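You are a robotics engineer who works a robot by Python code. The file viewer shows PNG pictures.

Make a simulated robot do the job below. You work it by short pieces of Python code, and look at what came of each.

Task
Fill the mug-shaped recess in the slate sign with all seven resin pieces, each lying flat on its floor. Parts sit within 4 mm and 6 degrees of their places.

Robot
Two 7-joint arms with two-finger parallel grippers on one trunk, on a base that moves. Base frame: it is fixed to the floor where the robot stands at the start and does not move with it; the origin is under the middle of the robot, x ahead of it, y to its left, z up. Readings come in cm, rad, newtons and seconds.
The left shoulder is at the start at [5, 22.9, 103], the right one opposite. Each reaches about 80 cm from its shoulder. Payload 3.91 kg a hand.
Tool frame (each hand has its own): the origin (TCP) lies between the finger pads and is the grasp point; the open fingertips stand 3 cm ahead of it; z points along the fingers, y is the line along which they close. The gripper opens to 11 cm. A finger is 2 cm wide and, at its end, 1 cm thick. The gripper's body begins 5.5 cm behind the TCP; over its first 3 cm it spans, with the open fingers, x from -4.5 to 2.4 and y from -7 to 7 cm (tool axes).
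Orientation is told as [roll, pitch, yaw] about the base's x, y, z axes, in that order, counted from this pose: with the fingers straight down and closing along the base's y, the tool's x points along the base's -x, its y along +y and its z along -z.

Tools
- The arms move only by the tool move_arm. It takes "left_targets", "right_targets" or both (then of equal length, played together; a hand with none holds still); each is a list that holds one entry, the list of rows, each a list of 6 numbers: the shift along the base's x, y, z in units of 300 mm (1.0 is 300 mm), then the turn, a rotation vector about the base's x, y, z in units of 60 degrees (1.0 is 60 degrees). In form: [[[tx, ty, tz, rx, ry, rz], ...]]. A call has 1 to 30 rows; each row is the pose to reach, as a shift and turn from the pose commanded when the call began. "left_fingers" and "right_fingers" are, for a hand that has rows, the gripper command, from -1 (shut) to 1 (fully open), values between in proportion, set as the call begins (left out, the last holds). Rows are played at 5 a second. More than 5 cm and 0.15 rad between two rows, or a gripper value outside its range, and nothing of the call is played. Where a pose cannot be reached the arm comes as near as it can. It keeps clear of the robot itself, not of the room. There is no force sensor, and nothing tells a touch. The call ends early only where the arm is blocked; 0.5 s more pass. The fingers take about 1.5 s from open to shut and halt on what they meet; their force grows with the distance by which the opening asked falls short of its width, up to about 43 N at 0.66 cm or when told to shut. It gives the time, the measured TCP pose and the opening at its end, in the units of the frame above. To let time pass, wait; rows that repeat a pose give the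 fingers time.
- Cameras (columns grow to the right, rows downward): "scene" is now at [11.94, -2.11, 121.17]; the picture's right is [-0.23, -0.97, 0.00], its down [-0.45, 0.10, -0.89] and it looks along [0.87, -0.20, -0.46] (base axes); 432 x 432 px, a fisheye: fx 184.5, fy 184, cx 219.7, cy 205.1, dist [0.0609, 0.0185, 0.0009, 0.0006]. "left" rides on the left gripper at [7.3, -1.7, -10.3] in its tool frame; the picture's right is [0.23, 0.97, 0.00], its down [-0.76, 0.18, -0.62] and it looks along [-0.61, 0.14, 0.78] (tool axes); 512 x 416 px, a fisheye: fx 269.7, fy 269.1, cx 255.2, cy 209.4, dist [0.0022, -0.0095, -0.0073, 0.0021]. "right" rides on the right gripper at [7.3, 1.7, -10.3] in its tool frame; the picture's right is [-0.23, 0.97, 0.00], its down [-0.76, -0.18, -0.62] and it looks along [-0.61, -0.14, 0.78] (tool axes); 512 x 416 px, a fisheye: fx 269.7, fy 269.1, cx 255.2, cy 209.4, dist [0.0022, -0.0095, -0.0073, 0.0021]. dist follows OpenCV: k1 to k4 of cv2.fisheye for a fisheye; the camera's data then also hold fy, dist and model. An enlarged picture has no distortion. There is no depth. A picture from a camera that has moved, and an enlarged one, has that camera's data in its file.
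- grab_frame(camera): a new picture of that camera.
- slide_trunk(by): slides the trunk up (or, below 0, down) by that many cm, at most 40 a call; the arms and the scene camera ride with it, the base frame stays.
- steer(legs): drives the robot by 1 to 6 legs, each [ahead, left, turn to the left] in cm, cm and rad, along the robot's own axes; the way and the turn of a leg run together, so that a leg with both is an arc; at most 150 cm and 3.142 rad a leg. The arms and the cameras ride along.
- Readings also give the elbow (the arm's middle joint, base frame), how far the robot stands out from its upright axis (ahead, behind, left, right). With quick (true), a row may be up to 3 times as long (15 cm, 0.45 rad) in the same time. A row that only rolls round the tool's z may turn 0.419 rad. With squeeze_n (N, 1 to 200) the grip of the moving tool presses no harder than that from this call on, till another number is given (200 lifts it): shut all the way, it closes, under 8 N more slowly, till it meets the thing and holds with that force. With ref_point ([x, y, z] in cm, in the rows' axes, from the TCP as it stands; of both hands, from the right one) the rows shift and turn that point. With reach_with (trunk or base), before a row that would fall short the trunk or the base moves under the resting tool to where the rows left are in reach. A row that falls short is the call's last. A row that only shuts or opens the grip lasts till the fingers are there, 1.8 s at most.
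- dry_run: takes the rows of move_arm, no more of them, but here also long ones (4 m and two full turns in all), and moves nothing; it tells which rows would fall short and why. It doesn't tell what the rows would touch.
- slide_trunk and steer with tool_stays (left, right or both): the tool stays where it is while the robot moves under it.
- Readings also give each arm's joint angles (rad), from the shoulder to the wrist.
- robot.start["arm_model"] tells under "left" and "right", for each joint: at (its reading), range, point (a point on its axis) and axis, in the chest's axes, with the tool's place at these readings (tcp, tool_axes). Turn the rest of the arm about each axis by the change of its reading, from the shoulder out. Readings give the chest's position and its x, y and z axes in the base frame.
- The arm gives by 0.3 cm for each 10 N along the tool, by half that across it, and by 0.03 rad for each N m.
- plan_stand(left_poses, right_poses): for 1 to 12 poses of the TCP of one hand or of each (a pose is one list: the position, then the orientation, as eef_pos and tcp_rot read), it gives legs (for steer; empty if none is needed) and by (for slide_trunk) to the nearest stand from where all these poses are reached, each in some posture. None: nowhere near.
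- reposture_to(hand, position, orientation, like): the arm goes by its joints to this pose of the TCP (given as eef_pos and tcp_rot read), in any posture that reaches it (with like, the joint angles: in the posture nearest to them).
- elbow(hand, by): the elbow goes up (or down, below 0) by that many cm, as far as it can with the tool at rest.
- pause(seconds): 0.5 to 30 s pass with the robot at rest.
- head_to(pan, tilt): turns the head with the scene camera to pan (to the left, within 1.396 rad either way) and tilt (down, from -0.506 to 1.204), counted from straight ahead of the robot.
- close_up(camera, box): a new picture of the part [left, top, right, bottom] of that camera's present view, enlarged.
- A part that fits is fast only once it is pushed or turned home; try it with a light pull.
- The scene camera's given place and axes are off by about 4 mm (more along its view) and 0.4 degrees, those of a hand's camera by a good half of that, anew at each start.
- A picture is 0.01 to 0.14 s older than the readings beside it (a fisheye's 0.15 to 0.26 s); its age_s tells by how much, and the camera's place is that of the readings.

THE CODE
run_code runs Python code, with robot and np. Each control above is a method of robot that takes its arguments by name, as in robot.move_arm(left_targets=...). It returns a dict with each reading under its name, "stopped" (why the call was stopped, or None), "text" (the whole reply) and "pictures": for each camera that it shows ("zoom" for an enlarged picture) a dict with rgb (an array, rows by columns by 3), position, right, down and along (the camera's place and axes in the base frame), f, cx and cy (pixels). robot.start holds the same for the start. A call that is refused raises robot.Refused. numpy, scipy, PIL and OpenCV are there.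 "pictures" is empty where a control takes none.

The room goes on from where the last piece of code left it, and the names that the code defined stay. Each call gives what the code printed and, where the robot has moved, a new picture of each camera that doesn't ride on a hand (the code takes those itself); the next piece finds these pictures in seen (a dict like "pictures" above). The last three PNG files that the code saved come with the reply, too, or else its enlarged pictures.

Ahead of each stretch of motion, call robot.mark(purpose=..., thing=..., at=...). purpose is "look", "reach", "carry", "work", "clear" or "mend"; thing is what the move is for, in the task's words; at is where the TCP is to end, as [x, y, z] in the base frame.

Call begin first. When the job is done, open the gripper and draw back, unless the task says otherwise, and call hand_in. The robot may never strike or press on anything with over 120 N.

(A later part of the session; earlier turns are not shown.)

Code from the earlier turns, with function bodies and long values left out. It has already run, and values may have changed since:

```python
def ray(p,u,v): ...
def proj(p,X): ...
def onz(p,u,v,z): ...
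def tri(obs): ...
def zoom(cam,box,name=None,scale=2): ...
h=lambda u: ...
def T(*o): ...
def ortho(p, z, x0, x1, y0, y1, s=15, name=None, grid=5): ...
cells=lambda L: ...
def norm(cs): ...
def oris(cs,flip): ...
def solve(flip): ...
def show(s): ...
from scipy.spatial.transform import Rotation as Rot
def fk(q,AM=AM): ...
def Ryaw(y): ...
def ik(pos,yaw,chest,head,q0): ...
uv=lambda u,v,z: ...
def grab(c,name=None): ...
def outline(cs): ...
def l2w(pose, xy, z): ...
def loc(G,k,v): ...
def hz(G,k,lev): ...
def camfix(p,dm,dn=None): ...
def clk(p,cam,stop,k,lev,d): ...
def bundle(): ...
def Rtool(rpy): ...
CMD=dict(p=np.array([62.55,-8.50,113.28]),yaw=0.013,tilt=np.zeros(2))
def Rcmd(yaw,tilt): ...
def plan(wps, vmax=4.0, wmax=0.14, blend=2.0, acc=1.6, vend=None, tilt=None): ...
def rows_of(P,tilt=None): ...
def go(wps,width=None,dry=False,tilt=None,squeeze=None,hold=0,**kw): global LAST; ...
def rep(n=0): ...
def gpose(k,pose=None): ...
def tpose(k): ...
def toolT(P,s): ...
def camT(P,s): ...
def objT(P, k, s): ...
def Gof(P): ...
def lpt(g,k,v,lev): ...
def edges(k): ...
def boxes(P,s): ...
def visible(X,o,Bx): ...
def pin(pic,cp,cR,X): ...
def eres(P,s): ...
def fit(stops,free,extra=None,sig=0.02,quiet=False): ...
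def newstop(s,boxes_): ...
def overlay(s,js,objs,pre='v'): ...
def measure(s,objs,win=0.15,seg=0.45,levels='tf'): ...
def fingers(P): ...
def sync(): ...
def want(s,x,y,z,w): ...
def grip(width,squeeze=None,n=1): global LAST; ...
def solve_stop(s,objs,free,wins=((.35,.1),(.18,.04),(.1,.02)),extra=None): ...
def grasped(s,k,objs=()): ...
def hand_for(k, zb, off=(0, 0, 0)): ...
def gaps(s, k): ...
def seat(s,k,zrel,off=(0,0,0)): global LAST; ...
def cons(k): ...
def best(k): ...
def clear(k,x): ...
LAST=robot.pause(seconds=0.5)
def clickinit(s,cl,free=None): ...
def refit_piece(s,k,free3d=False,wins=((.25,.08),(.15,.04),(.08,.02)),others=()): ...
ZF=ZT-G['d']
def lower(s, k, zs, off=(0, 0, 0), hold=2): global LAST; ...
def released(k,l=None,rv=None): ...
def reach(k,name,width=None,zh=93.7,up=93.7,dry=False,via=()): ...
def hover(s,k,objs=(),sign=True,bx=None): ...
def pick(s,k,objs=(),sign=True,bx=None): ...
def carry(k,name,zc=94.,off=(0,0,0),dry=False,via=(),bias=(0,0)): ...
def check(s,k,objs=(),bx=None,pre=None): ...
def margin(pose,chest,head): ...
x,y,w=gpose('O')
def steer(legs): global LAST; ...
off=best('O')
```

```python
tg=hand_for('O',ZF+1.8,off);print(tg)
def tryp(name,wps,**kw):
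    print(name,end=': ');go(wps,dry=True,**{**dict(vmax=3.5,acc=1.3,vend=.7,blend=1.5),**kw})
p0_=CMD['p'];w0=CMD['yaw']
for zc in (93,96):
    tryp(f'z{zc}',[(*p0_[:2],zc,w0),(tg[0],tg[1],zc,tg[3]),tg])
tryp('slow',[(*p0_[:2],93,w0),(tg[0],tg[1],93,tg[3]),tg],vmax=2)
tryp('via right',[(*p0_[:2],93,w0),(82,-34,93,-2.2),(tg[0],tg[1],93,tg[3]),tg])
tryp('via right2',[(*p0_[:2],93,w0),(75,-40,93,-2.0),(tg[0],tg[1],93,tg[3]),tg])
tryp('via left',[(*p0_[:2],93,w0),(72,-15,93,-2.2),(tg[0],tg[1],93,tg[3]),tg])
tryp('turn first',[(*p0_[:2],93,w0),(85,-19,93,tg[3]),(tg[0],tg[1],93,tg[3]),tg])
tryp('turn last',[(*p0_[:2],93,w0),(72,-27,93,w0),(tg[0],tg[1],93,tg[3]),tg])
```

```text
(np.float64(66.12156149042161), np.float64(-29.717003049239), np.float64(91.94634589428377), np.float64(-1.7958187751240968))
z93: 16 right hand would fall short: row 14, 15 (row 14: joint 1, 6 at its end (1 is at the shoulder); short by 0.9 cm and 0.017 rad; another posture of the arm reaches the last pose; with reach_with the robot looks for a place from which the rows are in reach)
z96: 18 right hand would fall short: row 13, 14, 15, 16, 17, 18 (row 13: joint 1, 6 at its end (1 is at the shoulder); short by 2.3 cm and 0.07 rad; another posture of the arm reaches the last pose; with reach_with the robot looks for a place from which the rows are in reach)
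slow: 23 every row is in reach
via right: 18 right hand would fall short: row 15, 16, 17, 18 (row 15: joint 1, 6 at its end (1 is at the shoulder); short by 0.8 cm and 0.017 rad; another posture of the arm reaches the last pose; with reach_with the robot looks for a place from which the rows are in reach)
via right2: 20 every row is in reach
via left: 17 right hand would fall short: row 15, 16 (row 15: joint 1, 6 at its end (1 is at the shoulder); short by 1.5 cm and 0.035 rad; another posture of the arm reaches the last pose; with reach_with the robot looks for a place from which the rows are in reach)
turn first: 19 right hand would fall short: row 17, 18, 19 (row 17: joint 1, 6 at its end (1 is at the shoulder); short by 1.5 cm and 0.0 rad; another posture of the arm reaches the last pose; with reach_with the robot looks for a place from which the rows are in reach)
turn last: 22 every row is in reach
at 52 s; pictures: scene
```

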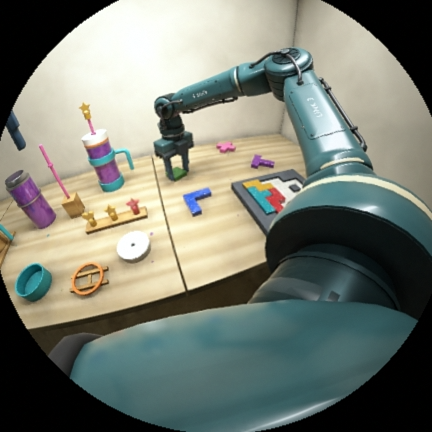

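```python
robot.mark(purpose='carry',thing='green resin piece',at=[float(v) for v in hand_for('O',ZF+.1)[:3]])
z0=LAST['chest position'][2]
LAST=robot.slide_trunk(by=8);print(LAST['chest position'][2]-z0);CMD['p'][2]+=8;rep()
p0_=CMD['p']
tryp('direct',[(tg[0],tg[1],94,tg[3]),tg])
tryp('slower',[(tg[0],tg[1],94,tg[3]),tg],vmax=2.8)
tryp('and down',[(tg[0],tg[1],94,tg[3]),(tg[0],tg[1],90,tg[3])])
```

```text
7.969999999999999
rows 0 stopped None t 54.0 cmd [ 97.61 -11.5   96.79] -164.71 | read [97.65, -11.78, 96.72] [   0.06    0.   -165.07] w 5.05
  q [-0.929, 2.452, 0.665, 1.428, -0.997, 1.241, 0.347] elbow uvz [ 77.2  -9.6 124.3] chest [39.92, 9.16, 110.89]
direct: 15 every row is in reach
slower: 17 every row is in reach
and down: 16 every row is in reach
at 54 s; pictures: scene
```

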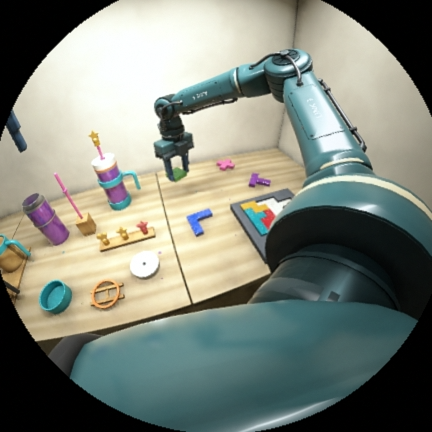

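```python
go([(tg[0],tg[1],94,tg[3]),tg],vmax=3.2,acc=1.3,vend=.7,blend=1.5,hold=2)
BX=[[170,70,370,290],[90,0,270,180],[260,0,440,180],[330,90,500,260],[30,90,210,290]]
grab('right','r')
l,rv=check('Op','O',pre=np.array([.03,.03,0]));off=best('O');overlay('Op',[0,2],['S','Z','Y','N','O'])
```

```text
rows 18 stopped None t 57.6 cmd [ 66.12 -29.72  91.95] -102.89 | read [66.09, -30.05, 91.97] [   0.     -0.11 -103.3 ] w 5.05
  q [-0.918, 0.883, 1.208, 2.45, -1.709, 1.979, -0.908] elbow uvz [ 48.  -29.7  99.5] chest [39.92, 9.25, 111.03]
Op {'S': (183, 0.04), 'O': (30, 0.06)} (n, median mm)
true-cmd [-0.0048 -0.1546  0.0779 -0.0018  0.0014 -0.0076] true-read [ 0.0268  0.1784  0.0542  0.0002  0.001  -0.0004]
Op {'S': (183, 0.04), 'O': (30, 0.03)} (n, median mm)
true-cmd [-0.0106 -0.1321  0.0746 -0.0026  0.0008 -0.0066] true-read [ 0.021   0.2009  0.051  -0.0006  0.0003  0.0006]
slip [-0.0005 -0.018   0.0004 -0.0001 -0.0015 -0.0018]
O right/up/above floor mm [ 1.    0.26 18.71] tilt,turn deg [-0.07 -0.37 -0.66]
  clearance mm {'N-up': 1.3, 'N-left': 2.46, 'wall-down': 0.79, 'wall-right': -0.17}
best O [-0.42  0.18] -0.18
  clearance mm {'N-up': 1.6, 'N-left': 1.26, 'wall-down': 0.93, 'wall-right': 1.25}
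at 58 s; pictures: scene, r.png, v0.png, v2.png
```

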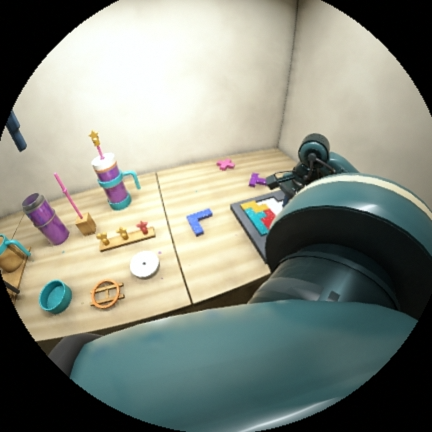

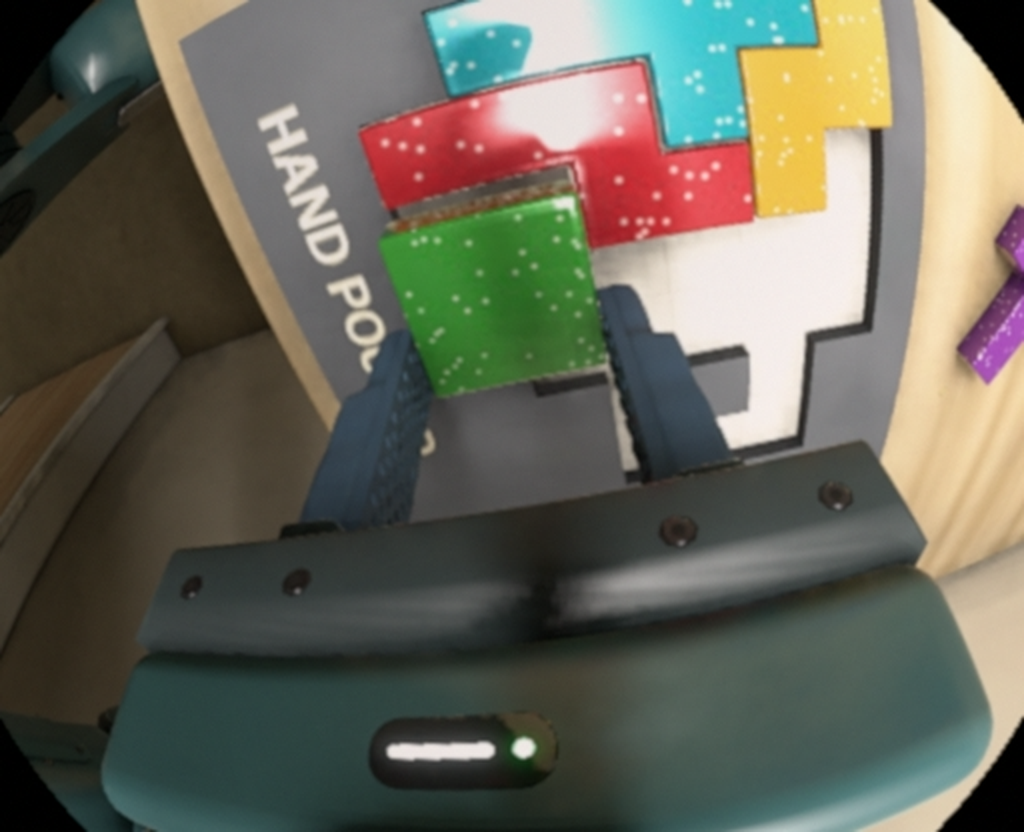

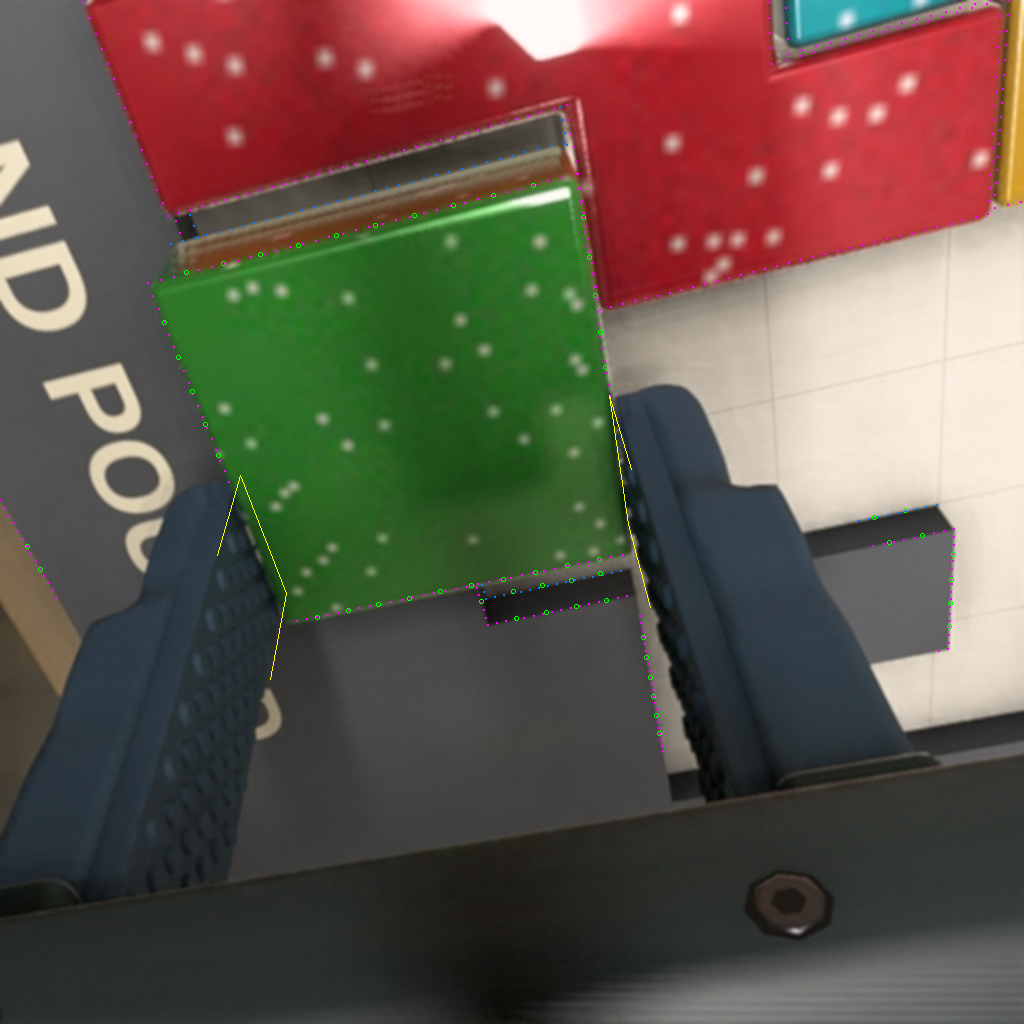

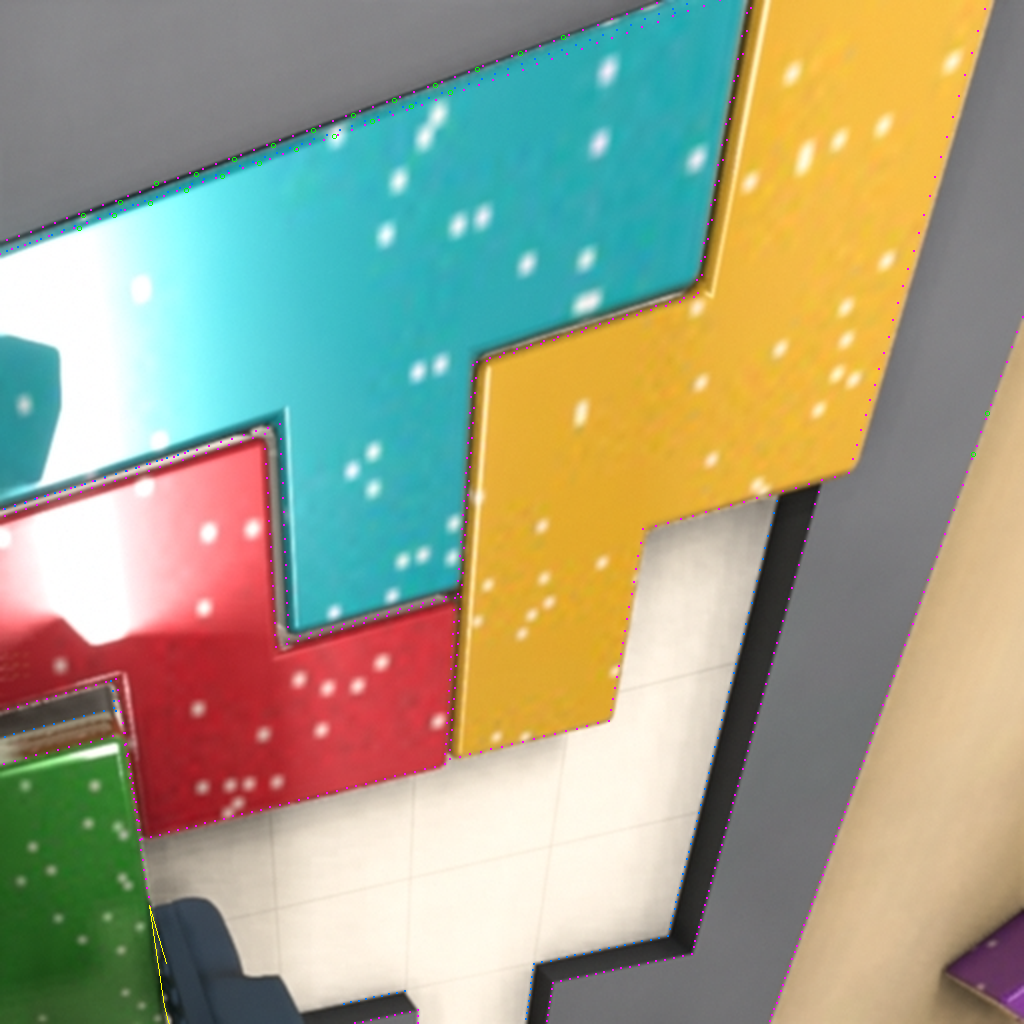

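```python
off=np.array([-.03,.0,0])
lower('Op','O',[1.75,1.4,1.05],off)
l,rv=check('Om','O');overlay('Om',[0],['S','Z','Y','N','O'])
```

```text
O right/up/above floor mm [ 1.    0.26 18.71] tilt,turn deg [-0.07 -0.37 -0.66]
rows 5 stopped None t 58.7 cmd [ 66.14 -29.59  91.12] -102.24 | read [66.09, -29.82, 91.29] [   0.06   -0.06 -102.5 ] w 5.05
  q [-0.925, 0.876, 1.178, 2.45, -1.737, 1.955, -0.927] elbow uvz [ 47.8 -29.6  99.2] chest [39.92, 9.25, 111.03]
Om {'S': (172, 0.07), 'O': (30, 0.04)} (n, median mm)
true-cmd [ 0.0497 -0.1413  0.0995 -0.0023 -0.0005 -0.0038] true-read [ 0.0989  0.0906 -0.0655 -0.0011  0.0002  0.0009]
Om {'S': (172, 0.05), 'O': (30, 0.02)} (n, median mm)
true-cmd [ 0.0513 -0.1496  0.0969 -0.003  -0.0001 -0.0032] true-read [ 0.1004  0.0823 -0.0682 -0.0018  0.0007  0.0014]
slip [ 0.0047 -0.0164 -0.0029 -0.     -0.0005 -0.0009]
O right/up/above floor mm [-0.2   0.65 10.69] tilt,turn deg [-0.01 -0.32  0.25]
  clearance mm {'N-up': 1.21, 'N-left': 1.45, 'wall-down': 1.37, 'wall-right': 0.92}
at 59 s; pictures: scene, v0.png
```

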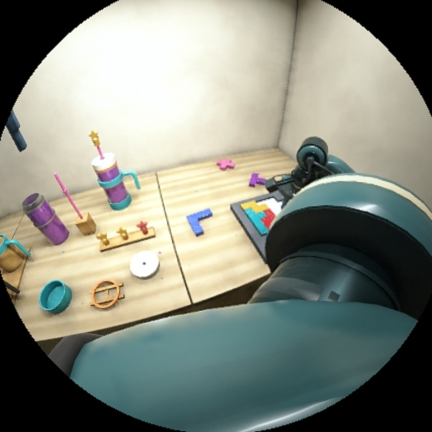

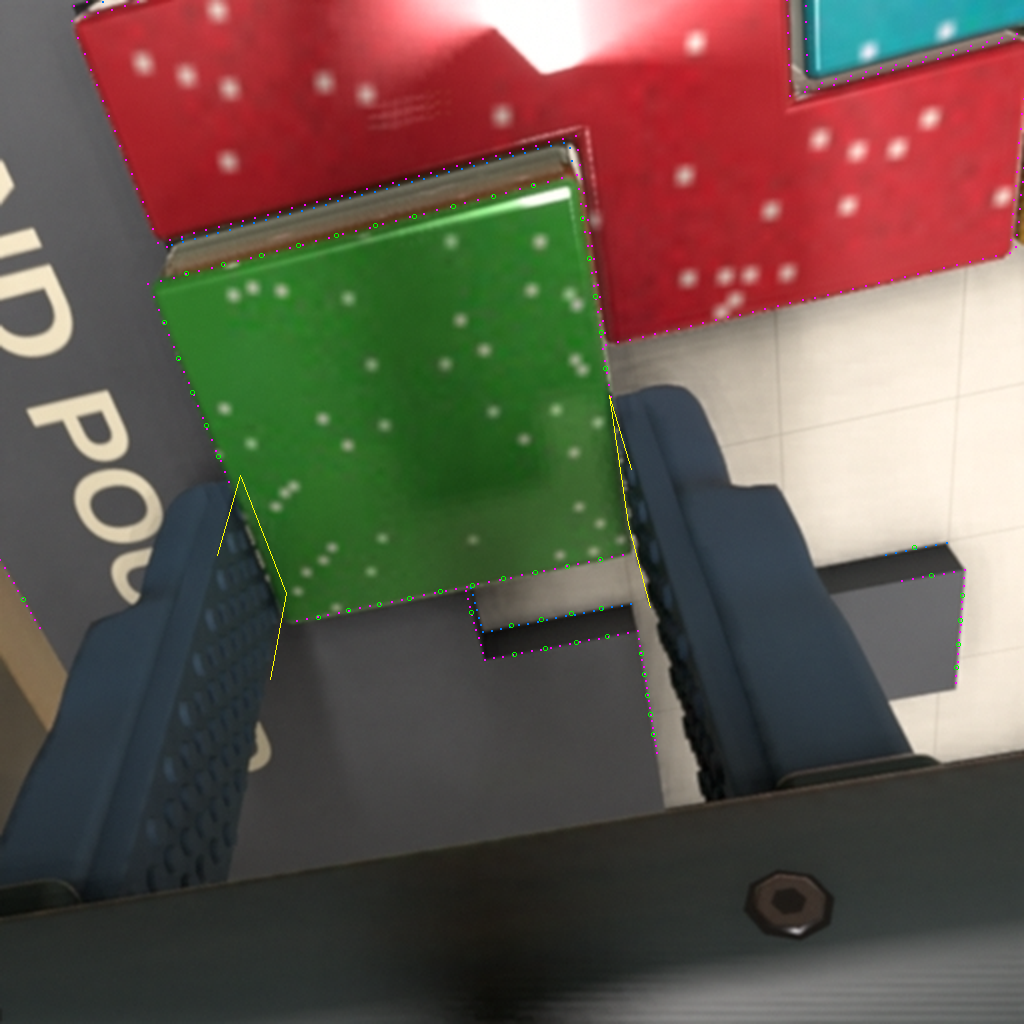

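```python
lower('Om','O',[1.0,.7,.4,.17],np.array([-.04,.01,0]),hold=2)
l,rv=check('Od','O');overlay('Od',[0],['S','Z','Y','N','O'])
```

```text
O right/up/above floor mm [-0.2   0.65 10.69] tilt,turn deg [-0.01 -0.32  0.25]
rows 6 stopped None t 60.0 cmd [ 66.08 -29.56  90.23] -102.48 | read [66.2, -29.86, 90.2] [   0.06   -0.06 -102.5 ] w 5.05
  q [-0.934, 0.86, 1.145, 2.449, -1.773, 1.927, -0.941] elbow uvz [ 47.  -29.5  99. ] chest [39.92, 9.25, 111.04]
Od {'S': (159, 0.06), 'O': (30, 0.04)} (n, median mm)
true-cmd [ 0.0945 -0.1764  0.0765 -0.0021 -0.001   0.0007] true-read [-0.0213  0.128   0.1028 -0.0009 -0.0002  0.001 ]
Od {'S': (161, 0.06), 'O': (30, 0.02)} (n, median mm)
true-cmd [ 0.0946 -0.1739  0.0759 -0.003  -0.0007  0.0008] true-read [-0.0212  0.1306  0.1022 -0.0018  0.      0.0011]
slip [ 0.0066 -0.0133 -0.0033  0.0002  0.0005 -0.0004]
O right/up/above floor mm [-0.24  0.58  1.49] tilt,turn deg [ 0.04 -0.26  0.26]
  clearance mm {'N-up': 1.28, 'N-left': 1.4, 'wall-down': 1.29, 'wall-right': 0.95}
at 60 s; pictures: scene, v0.png
```

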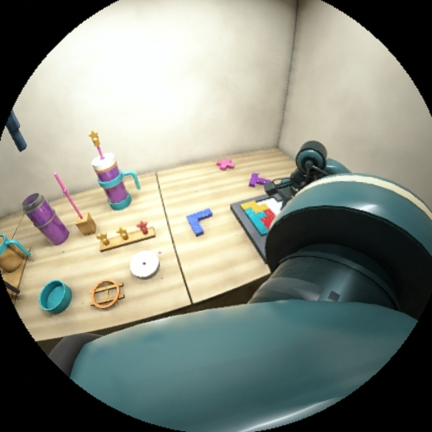

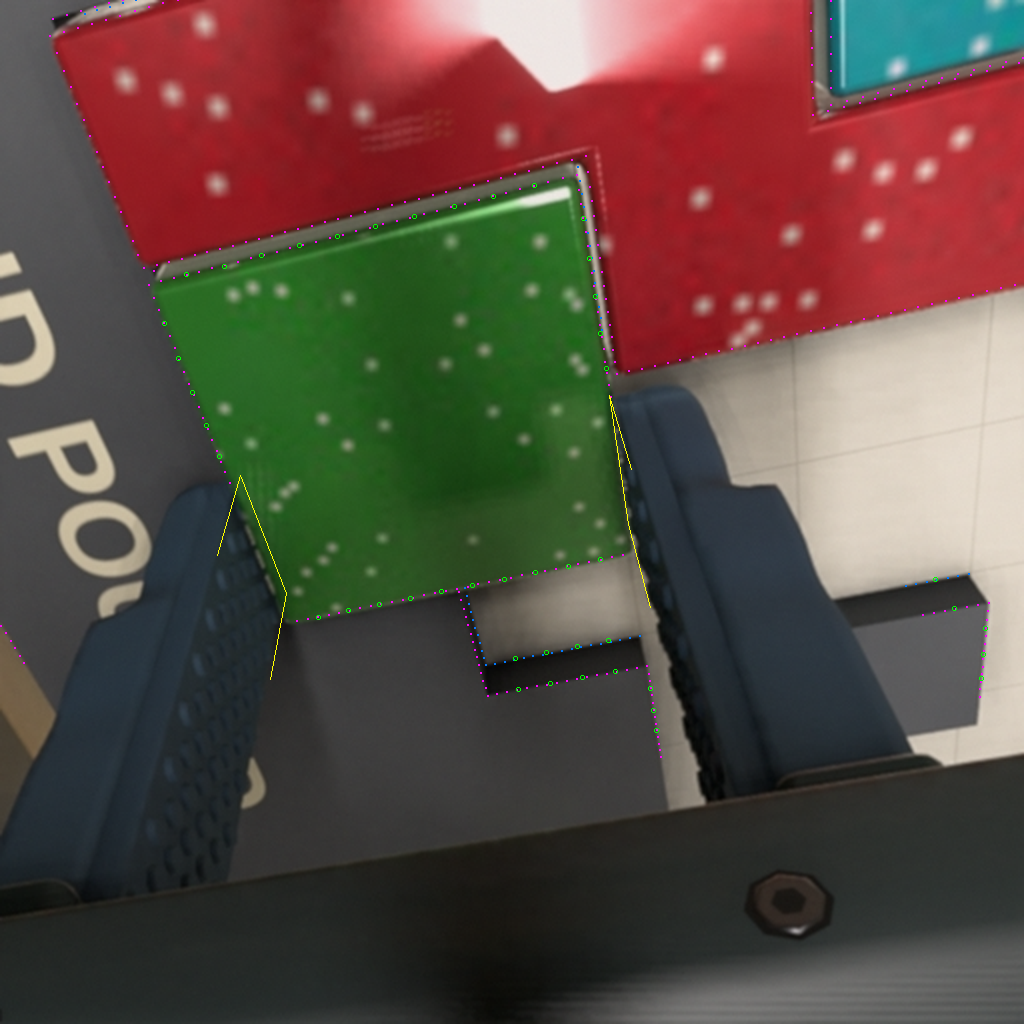

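```python
robot.mark(purpose='clear',thing='green resin piece',at=[*map(float,CMD['p'][:2]),93.7])
grip(9.6);released('O',l,rv)
check('Or','O');overlay('Or',[0],['S','Z','Y','N','O'])
reach('T','purple resin piece',dry=True)
go([(*CMD['p'][:2],93.7,CMD['yaw'])],dry=True)
```

```text
rows 1 stopped None t 61.2 cmd [ 66.08 -29.56  90.23] -102.48 | read [66.19, -29.86, 90.19] [   0.06   -0.06 -102.5 ] w 9.64
  q [-0.934, 0.86, 1.145, 2.449, -1.773, 1.927, -0.941] elbow uvz [ 47.3 -29.3  98.8] chest [39.92, 9.25, 111.03]
Or {'S': (151, 0.07), 'O': (40, 0.13)} (n, median mm)
true-cmd [ 0.0776 -0.1587 -0.011  -0.0018 -0.0012  0.0007] true-read [-0.0283  0.1457  0.0253 -0.0006 -0.0004  0.0011]
Or {'S': (151, 0.06), 'O': (40, 0.11)} (n, median mm)
true-cmd [ 0.0768 -0.1622 -0.0155 -0.002  -0.0013  0.0013] true-read [-0.0291  0.1423  0.0209 -0.0008 -0.0005  0.0016]
O right/up/above floor mm [-0.07  0.28  0.  ] tilt,turn deg [-0.   -0.    0.06]
  clearance mm {'N-up': 1.58, 'N-left': 1.66, 'wall-down': 1.09, 'wall-right': 0.87}
12 every row is in reach
3 every row is in reach
at 61 s; pictures: scene, v0.png
```

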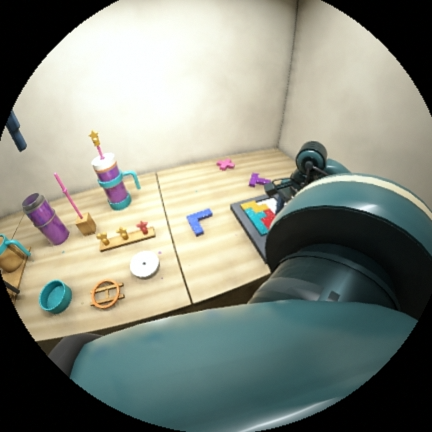

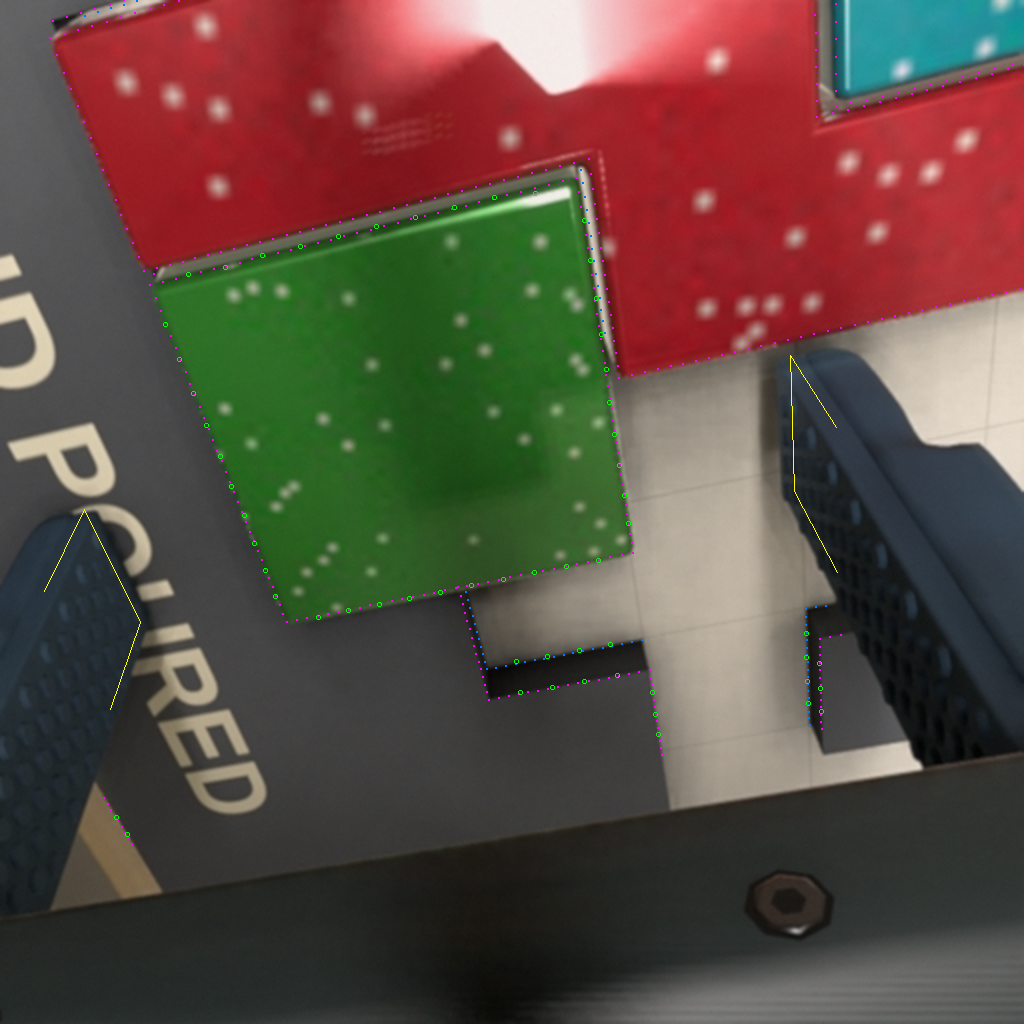

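```python
reach('T','purple resin piece')
grab('right','r')
HB=[[150,40,370,280],[90,0,260,150],[260,0,430,150],[330,90,500,260],[30,90,200,280],[180,130,350,280]]
hover('Th','T',[],sign=True);overlay('Th',[0,4],['S','T'])
```

```text
rows 12 stopped None t 63.7 cmd [ 88.12 -39.86  93.7 ] -53.49 | read [88.14, -40.13, 93.78] [ -0.23  -0.23 -53.57] w 9.64
  q [-0.899, 1.62, 0.929, 1.473, -1.548, 1.602, -2.072] elbow uvz [ 66.6 -27.8 111.9] chest [39.79, 9.21, 110.9]
Th {'T': (55, 0.07)} (n, median mm)
true-cmd [ 0.0634 -0.2348  0.08   -0.0056  0.0008 -0.0015] true-read [0.04 0.04 0.   0.   0.   0.  ]
Th {'S': (80, 0.02), 'T': (55, 0.04)} (n, median mm)
true-cmd [ 0.0219 -0.1493  0.15   -0.005   0.0009 -0.0016] true-read [-0.0015  0.1255  0.07    0.0006  0.     -0.0001]
T pose [ 88.9532 -39.2495  -0.      -0.       0.       0.6368] change [ 0.0011 -0.0129 -0.     -0.     -0.     -0.0005]
at 64 s; pictures: scene, r.png, v0.png, v4.png
```

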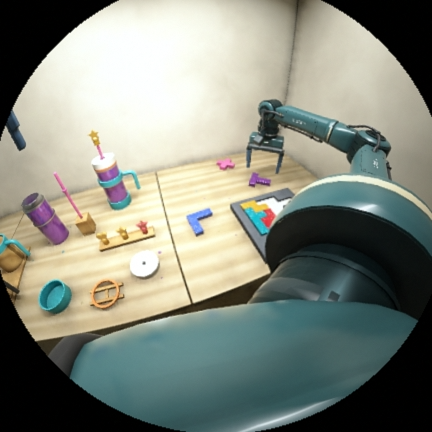

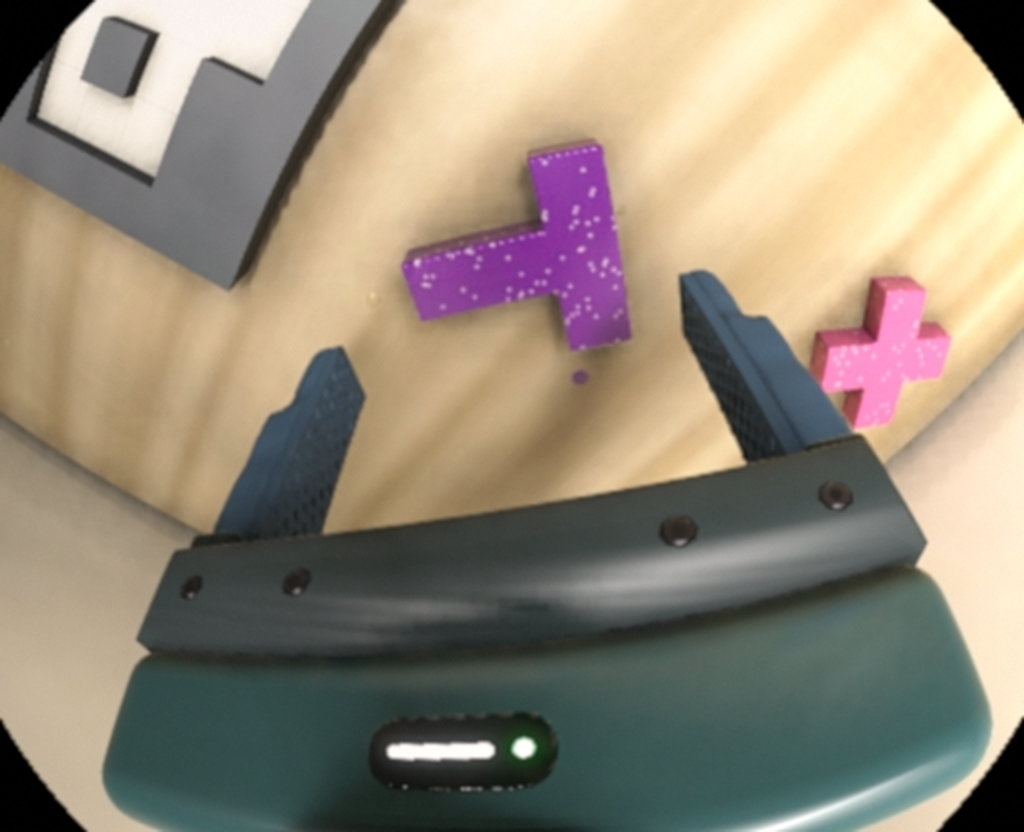

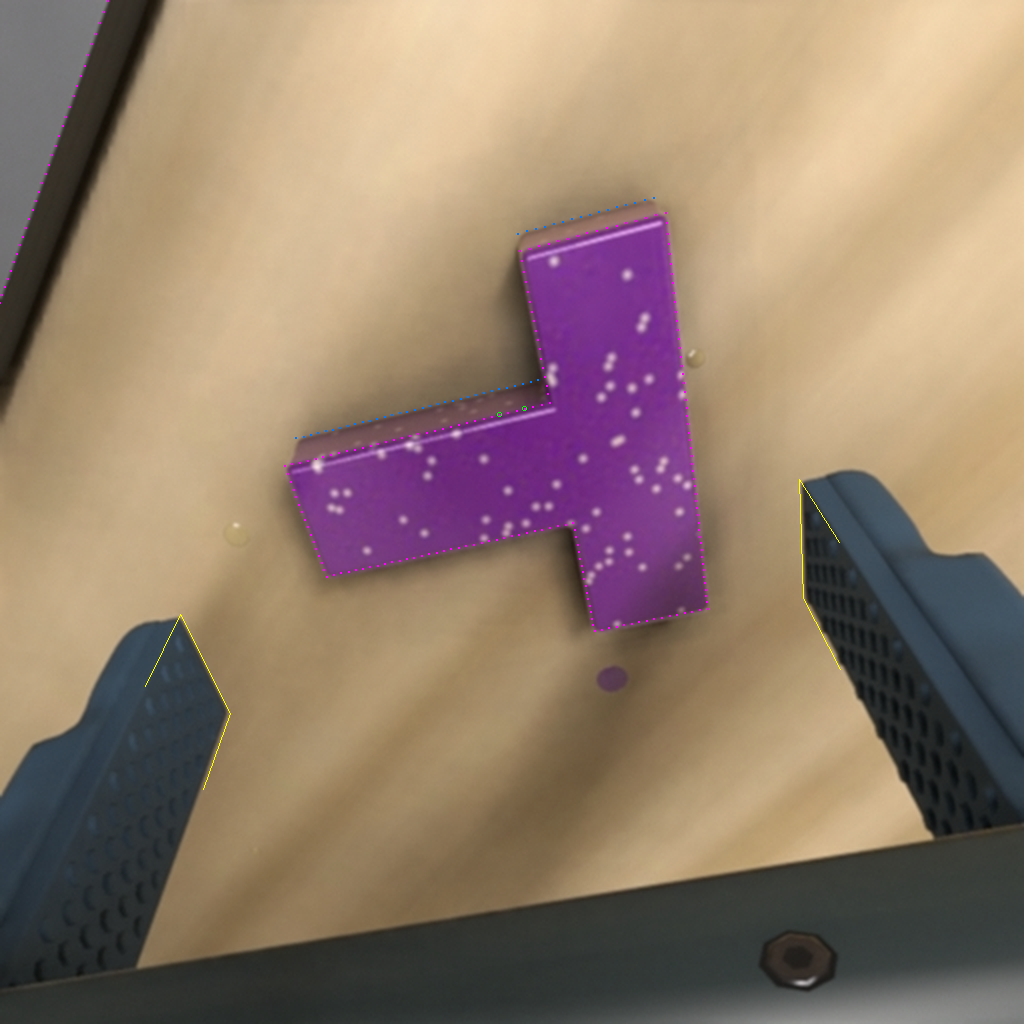

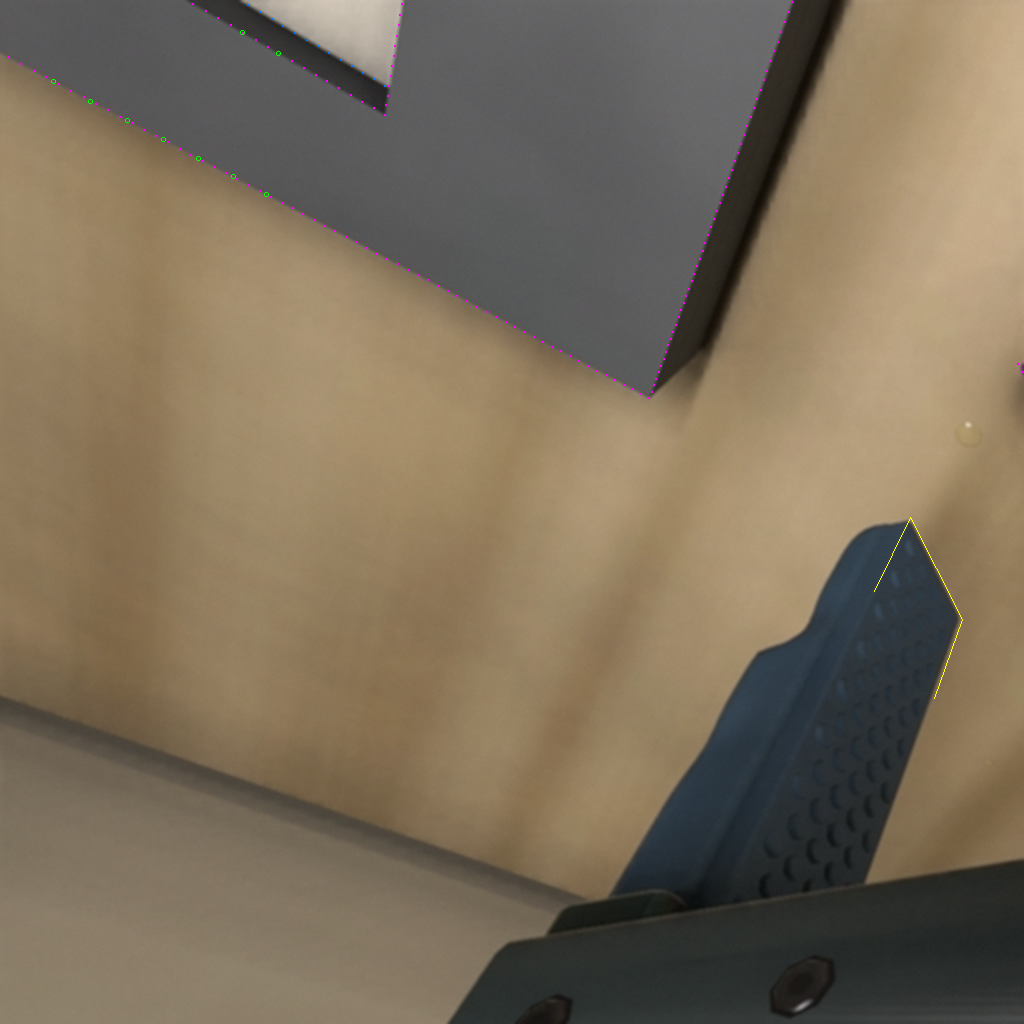

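```python
GB=[[150,60,390,310],[90,20,270,200],[260,20,440,200],[330,90,500,260],[30,60,210,240]]
pick('Th','T',[],sign=True);overlay('Tg',[0],['T','S'])
off=best('T');carry('T','purple resin piece',off=off,dry=True,zc=93.5)
```

```text
rows 5 stopped None t 65.1 cmd [ 88.1  -39.72  88.75] -53.42 | read [88.05, -40.0, 88.72] [ -0.23  -0.23 -53.69] w 9.64
  q [-0.981, 1.628, 0.834, 1.473, -1.531, 1.428, -2.066] elbow uvz [ 66.3 -27.9 112.1] chest [39.77, 9.39, 111.38]
rows 1 stopped None t 66.9 cmd [ 88.1  -39.72  88.75] -53.42 | read [88.01, -40.01, 88.71] [  0.23  -0.06 -53.74] w 7.65
  q [-0.977, 1.623, 0.834, 1.475, -1.527, 1.426, -2.07] elbow uvz [ 66.2 -27.8 111.8] chest [39.76, 9.39, 111.38]
Tg {'S': (61, 0.01), 'T': (45, 0.04)} (n, median mm)
true-cmd [-0.0505 -0.1707  0.0007  0.002  -0.0042 -0.0055] true-read [ 0.0349  0.1209  0.0389  0.0005 -0.0004  0.0001]
moved by [-0.0766 -0.0567 -0.     -0.      0.     -0.0017] held [ 0.0187  0.9976 -3.8854 -0.0046  0.0008  1.573 ] tip above bottom 0.8854166886782111
best T [-0.5  -0.15] 0.1
  clearance mm {'wall-up': 0.91, 'wall-right': 1.34, 'Z-left': 1.6, 'Z-down': 2.02, 'N-left': 1.3}
14 every row is in reach
at 67 s; pictures: scene, v0.png
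```

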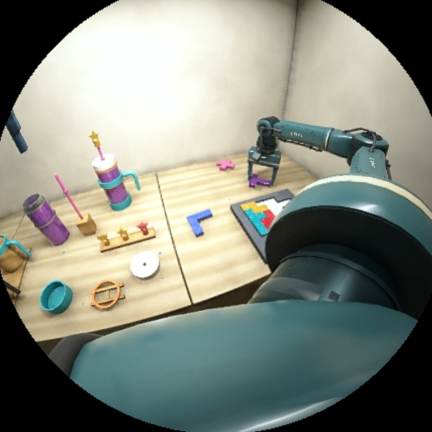

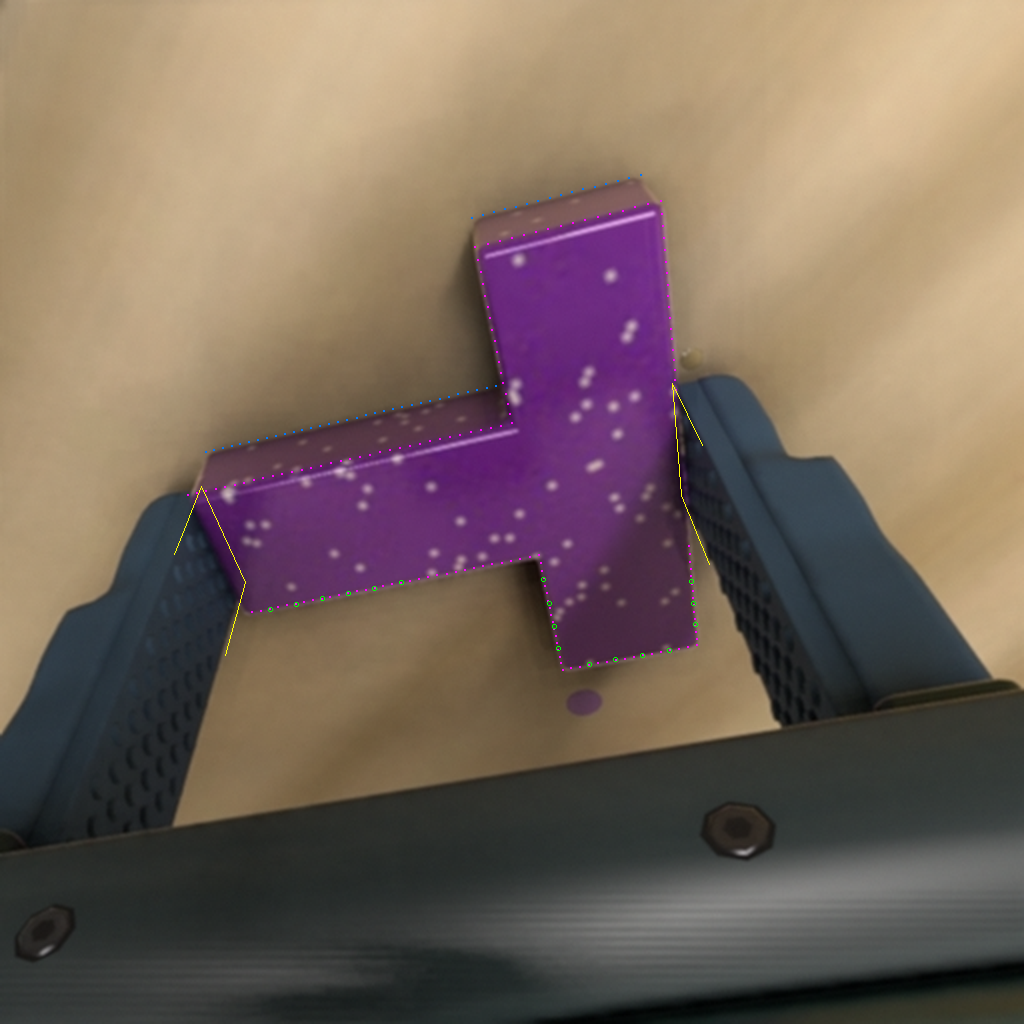

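```python
carry('T','purple resin piece',off=off,zc=93.5,bias=(-.04,.15))
BX=[[150,70,390,310],[90,0,270,180],[260,0,440,180],[330,90,500,260],[30,90,210,290]]
grab('right','r')
l,rv=check('Tp','T',pre=np.array([.02,.12,0.03]));off=best('T');overlay('Tp',[0,2],['S','Z','Y','N','O','T'])
```

```text
rows 14 stopped None t 69.8 cmd [ 75.01 -31.41  91.9 ] -102.29 | read [75.02, -31.79, 91.9] [  -0.06   -0.23 -102.33] w 7.62
  q [-0.798, 1.169, 0.99, 2.155, -1.726, 1.848, -0.915] elbow uvz [ 56.3 -30.4 103. ] chest [39.76, 9.39, 111.38]
Tp {'S': (147, 0.08), 'T': (44, 0.06)} (n, median mm)
true-cmd [ 0.0755 -0.2727  0.0774 -0.0044  0.0017 -0.0019] true-read [ 0.0641  0.1052  0.0799 -0.0007 -0.0002 -0.0012]
Tp {'S': (147, 0.08), 'T': (44, 0.04)} (n, median mm)
true-cmd [ 0.0704 -0.2691  0.0821 -0.0046  0.0012 -0.0017] true-read [ 0.059   0.1088  0.0847 -0.0009 -0.0006 -0.001 ]
slip [-0.002   0.0016 -0.0053 -0.0007 -0.0018 -0.0006]
T right/up/above floor mm [ 0.78  0.41 18.77] tilt,turn deg [-0.32 -0.33 -0.04]
  clearance mm {'wall-up': 0.4, 'wall-right': 0.04, 'Z-left': 2.94, 'Z-down': 2.67, 'N-left': 2.5}
best T [-0.5  -0.15] 0.1
  clearance mm {'wall-up': 0.91, 'wall-right': 1.34, 'Z-left': 1.6, 'Z-down': 2.02, 'N-left': 1.3}
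at 70 s; pictures: scene, r.png, v0.png, v2.png
```

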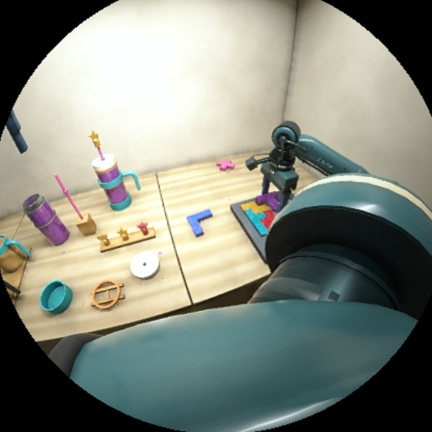

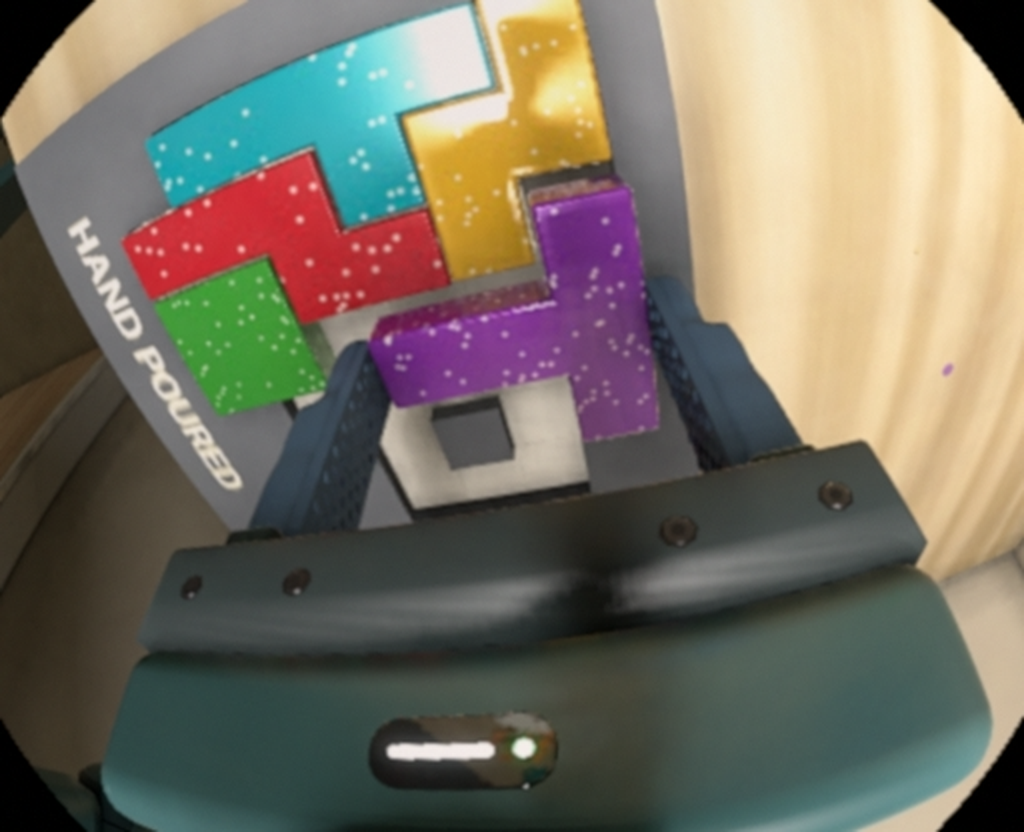

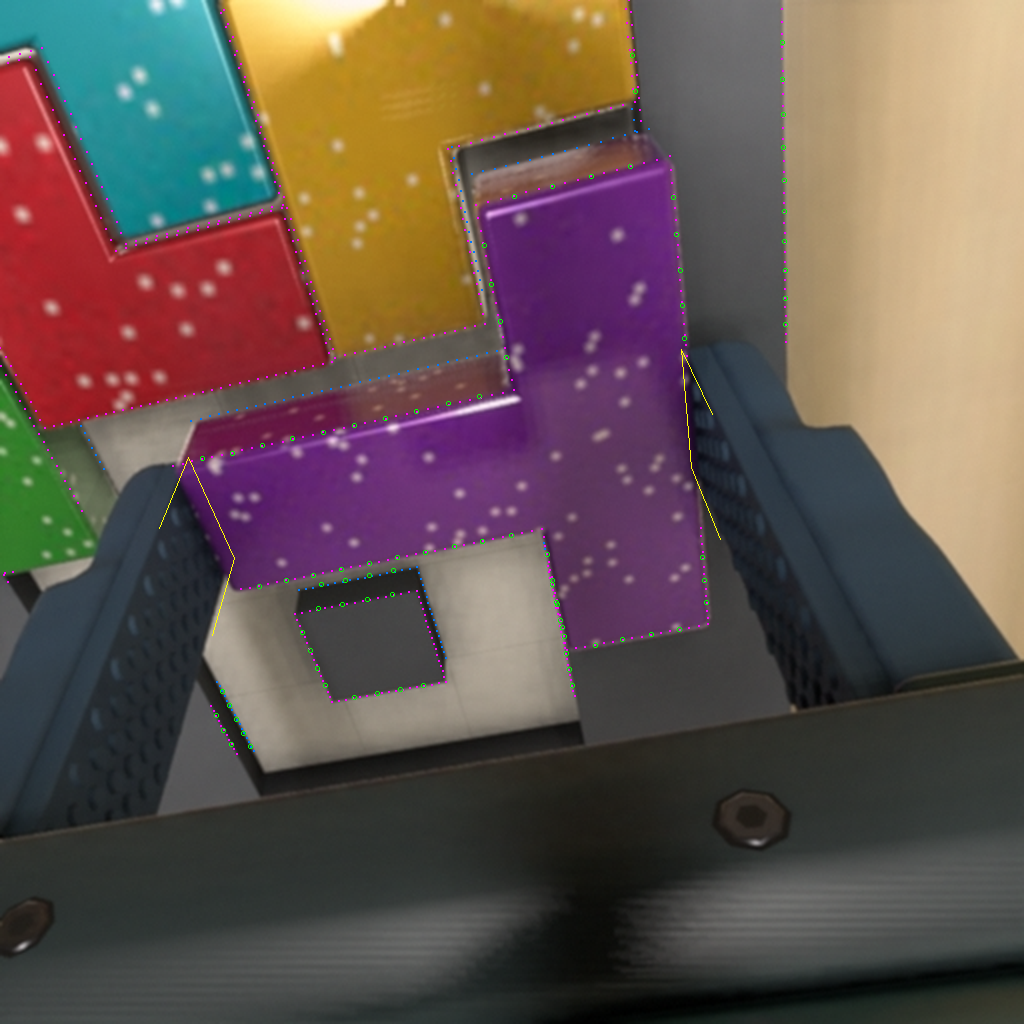

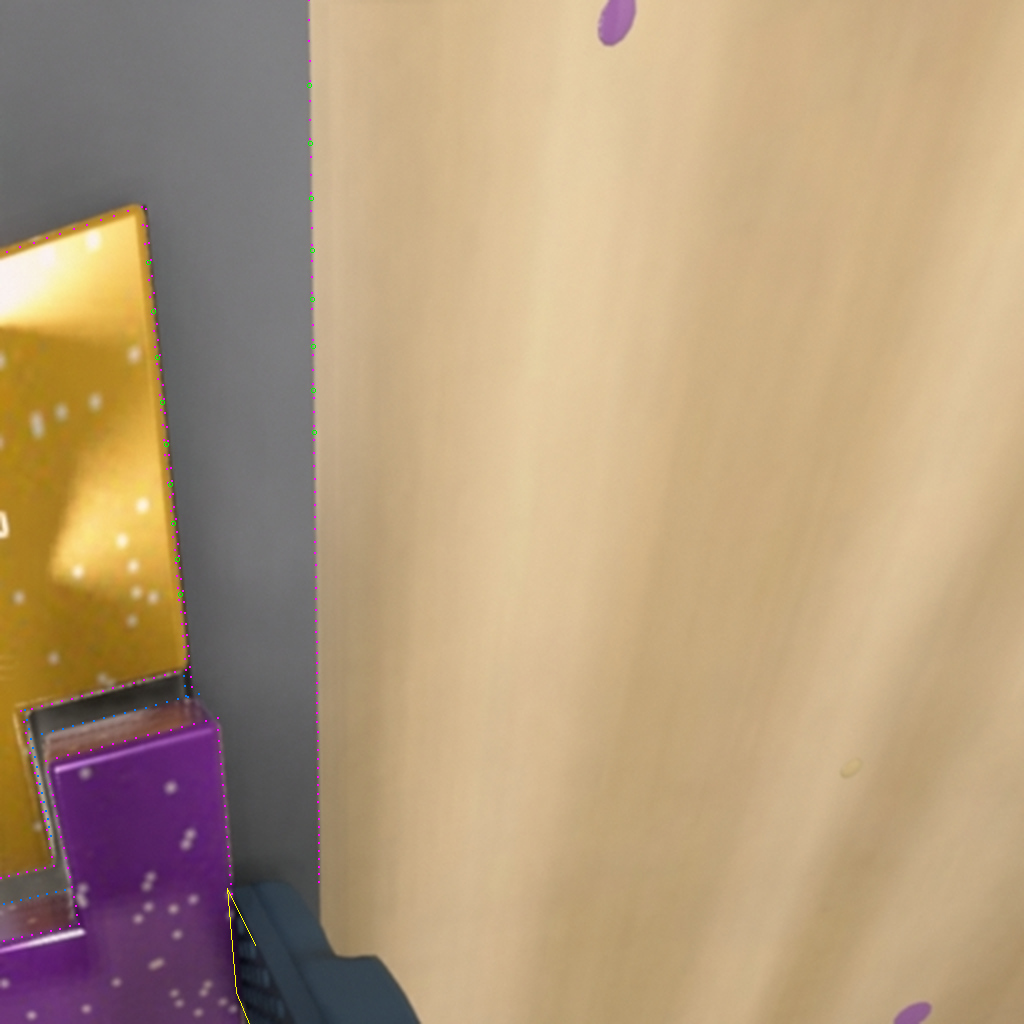

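```python
off=np.array([-.05,-.03,.001])
lower('Tp','T',[1.75,1.4,1.05],off)
l,rv=check('Tm','T');overlay('Tm',[0],['S','Z','Y','N','O','T'])
```

```text
T right/up/above floor mm [ 0.78  0.41 18.77] tilt,turn deg [-0.32 -0.33 -0.04]
rows 5 stopped None t 71.0 cmd [ 74.97 -31.27  91.08] -102.20 | read [75.02, -31.57, 91.12] [  -0.06   -0.23 -102.33] w 7.62
  q [-0.803, 1.164, 0.965, 2.159, -1.742, 1.826, -0.913] elbow uvz [ 56.1 -30.  103. ] chest [39.76, 9.39, 111.38]
Tm {'S': (133, 0.11), 'T': (44, 0.04)} (n, median mm)
true-cmd [ 0.0874 -0.1668  0.0702 -0.0043  0.0016 -0.0027] true-read [ 0.0337  0.1291  0.026  -0.0006 -0.0003 -0.0003]
Tm {'S': (136, 0.09), 'T': (44, 0.03)} (n, median mm)
true-cmd [ 0.0834 -0.1636  0.0739 -0.0043  0.0011 -0.0027] true-read [ 0.0296  0.1323  0.0298 -0.0006 -0.0007 -0.0003]
slip [ 0.0005  0.0047 -0.0062 -0.0011 -0.0014 -0.0006]
T right/up/above floor mm [-1.53 -0.37 10.41] tilt,turn deg [-0.34 -0.29  0.01]
  clearance mm {'wall-up': 1.19, 'wall-right': 2.36, 'Z-left': 0.61, 'Z-down': 1.87, 'N-left': 0.23}
at 71 s; pictures: scene, v0.png
```

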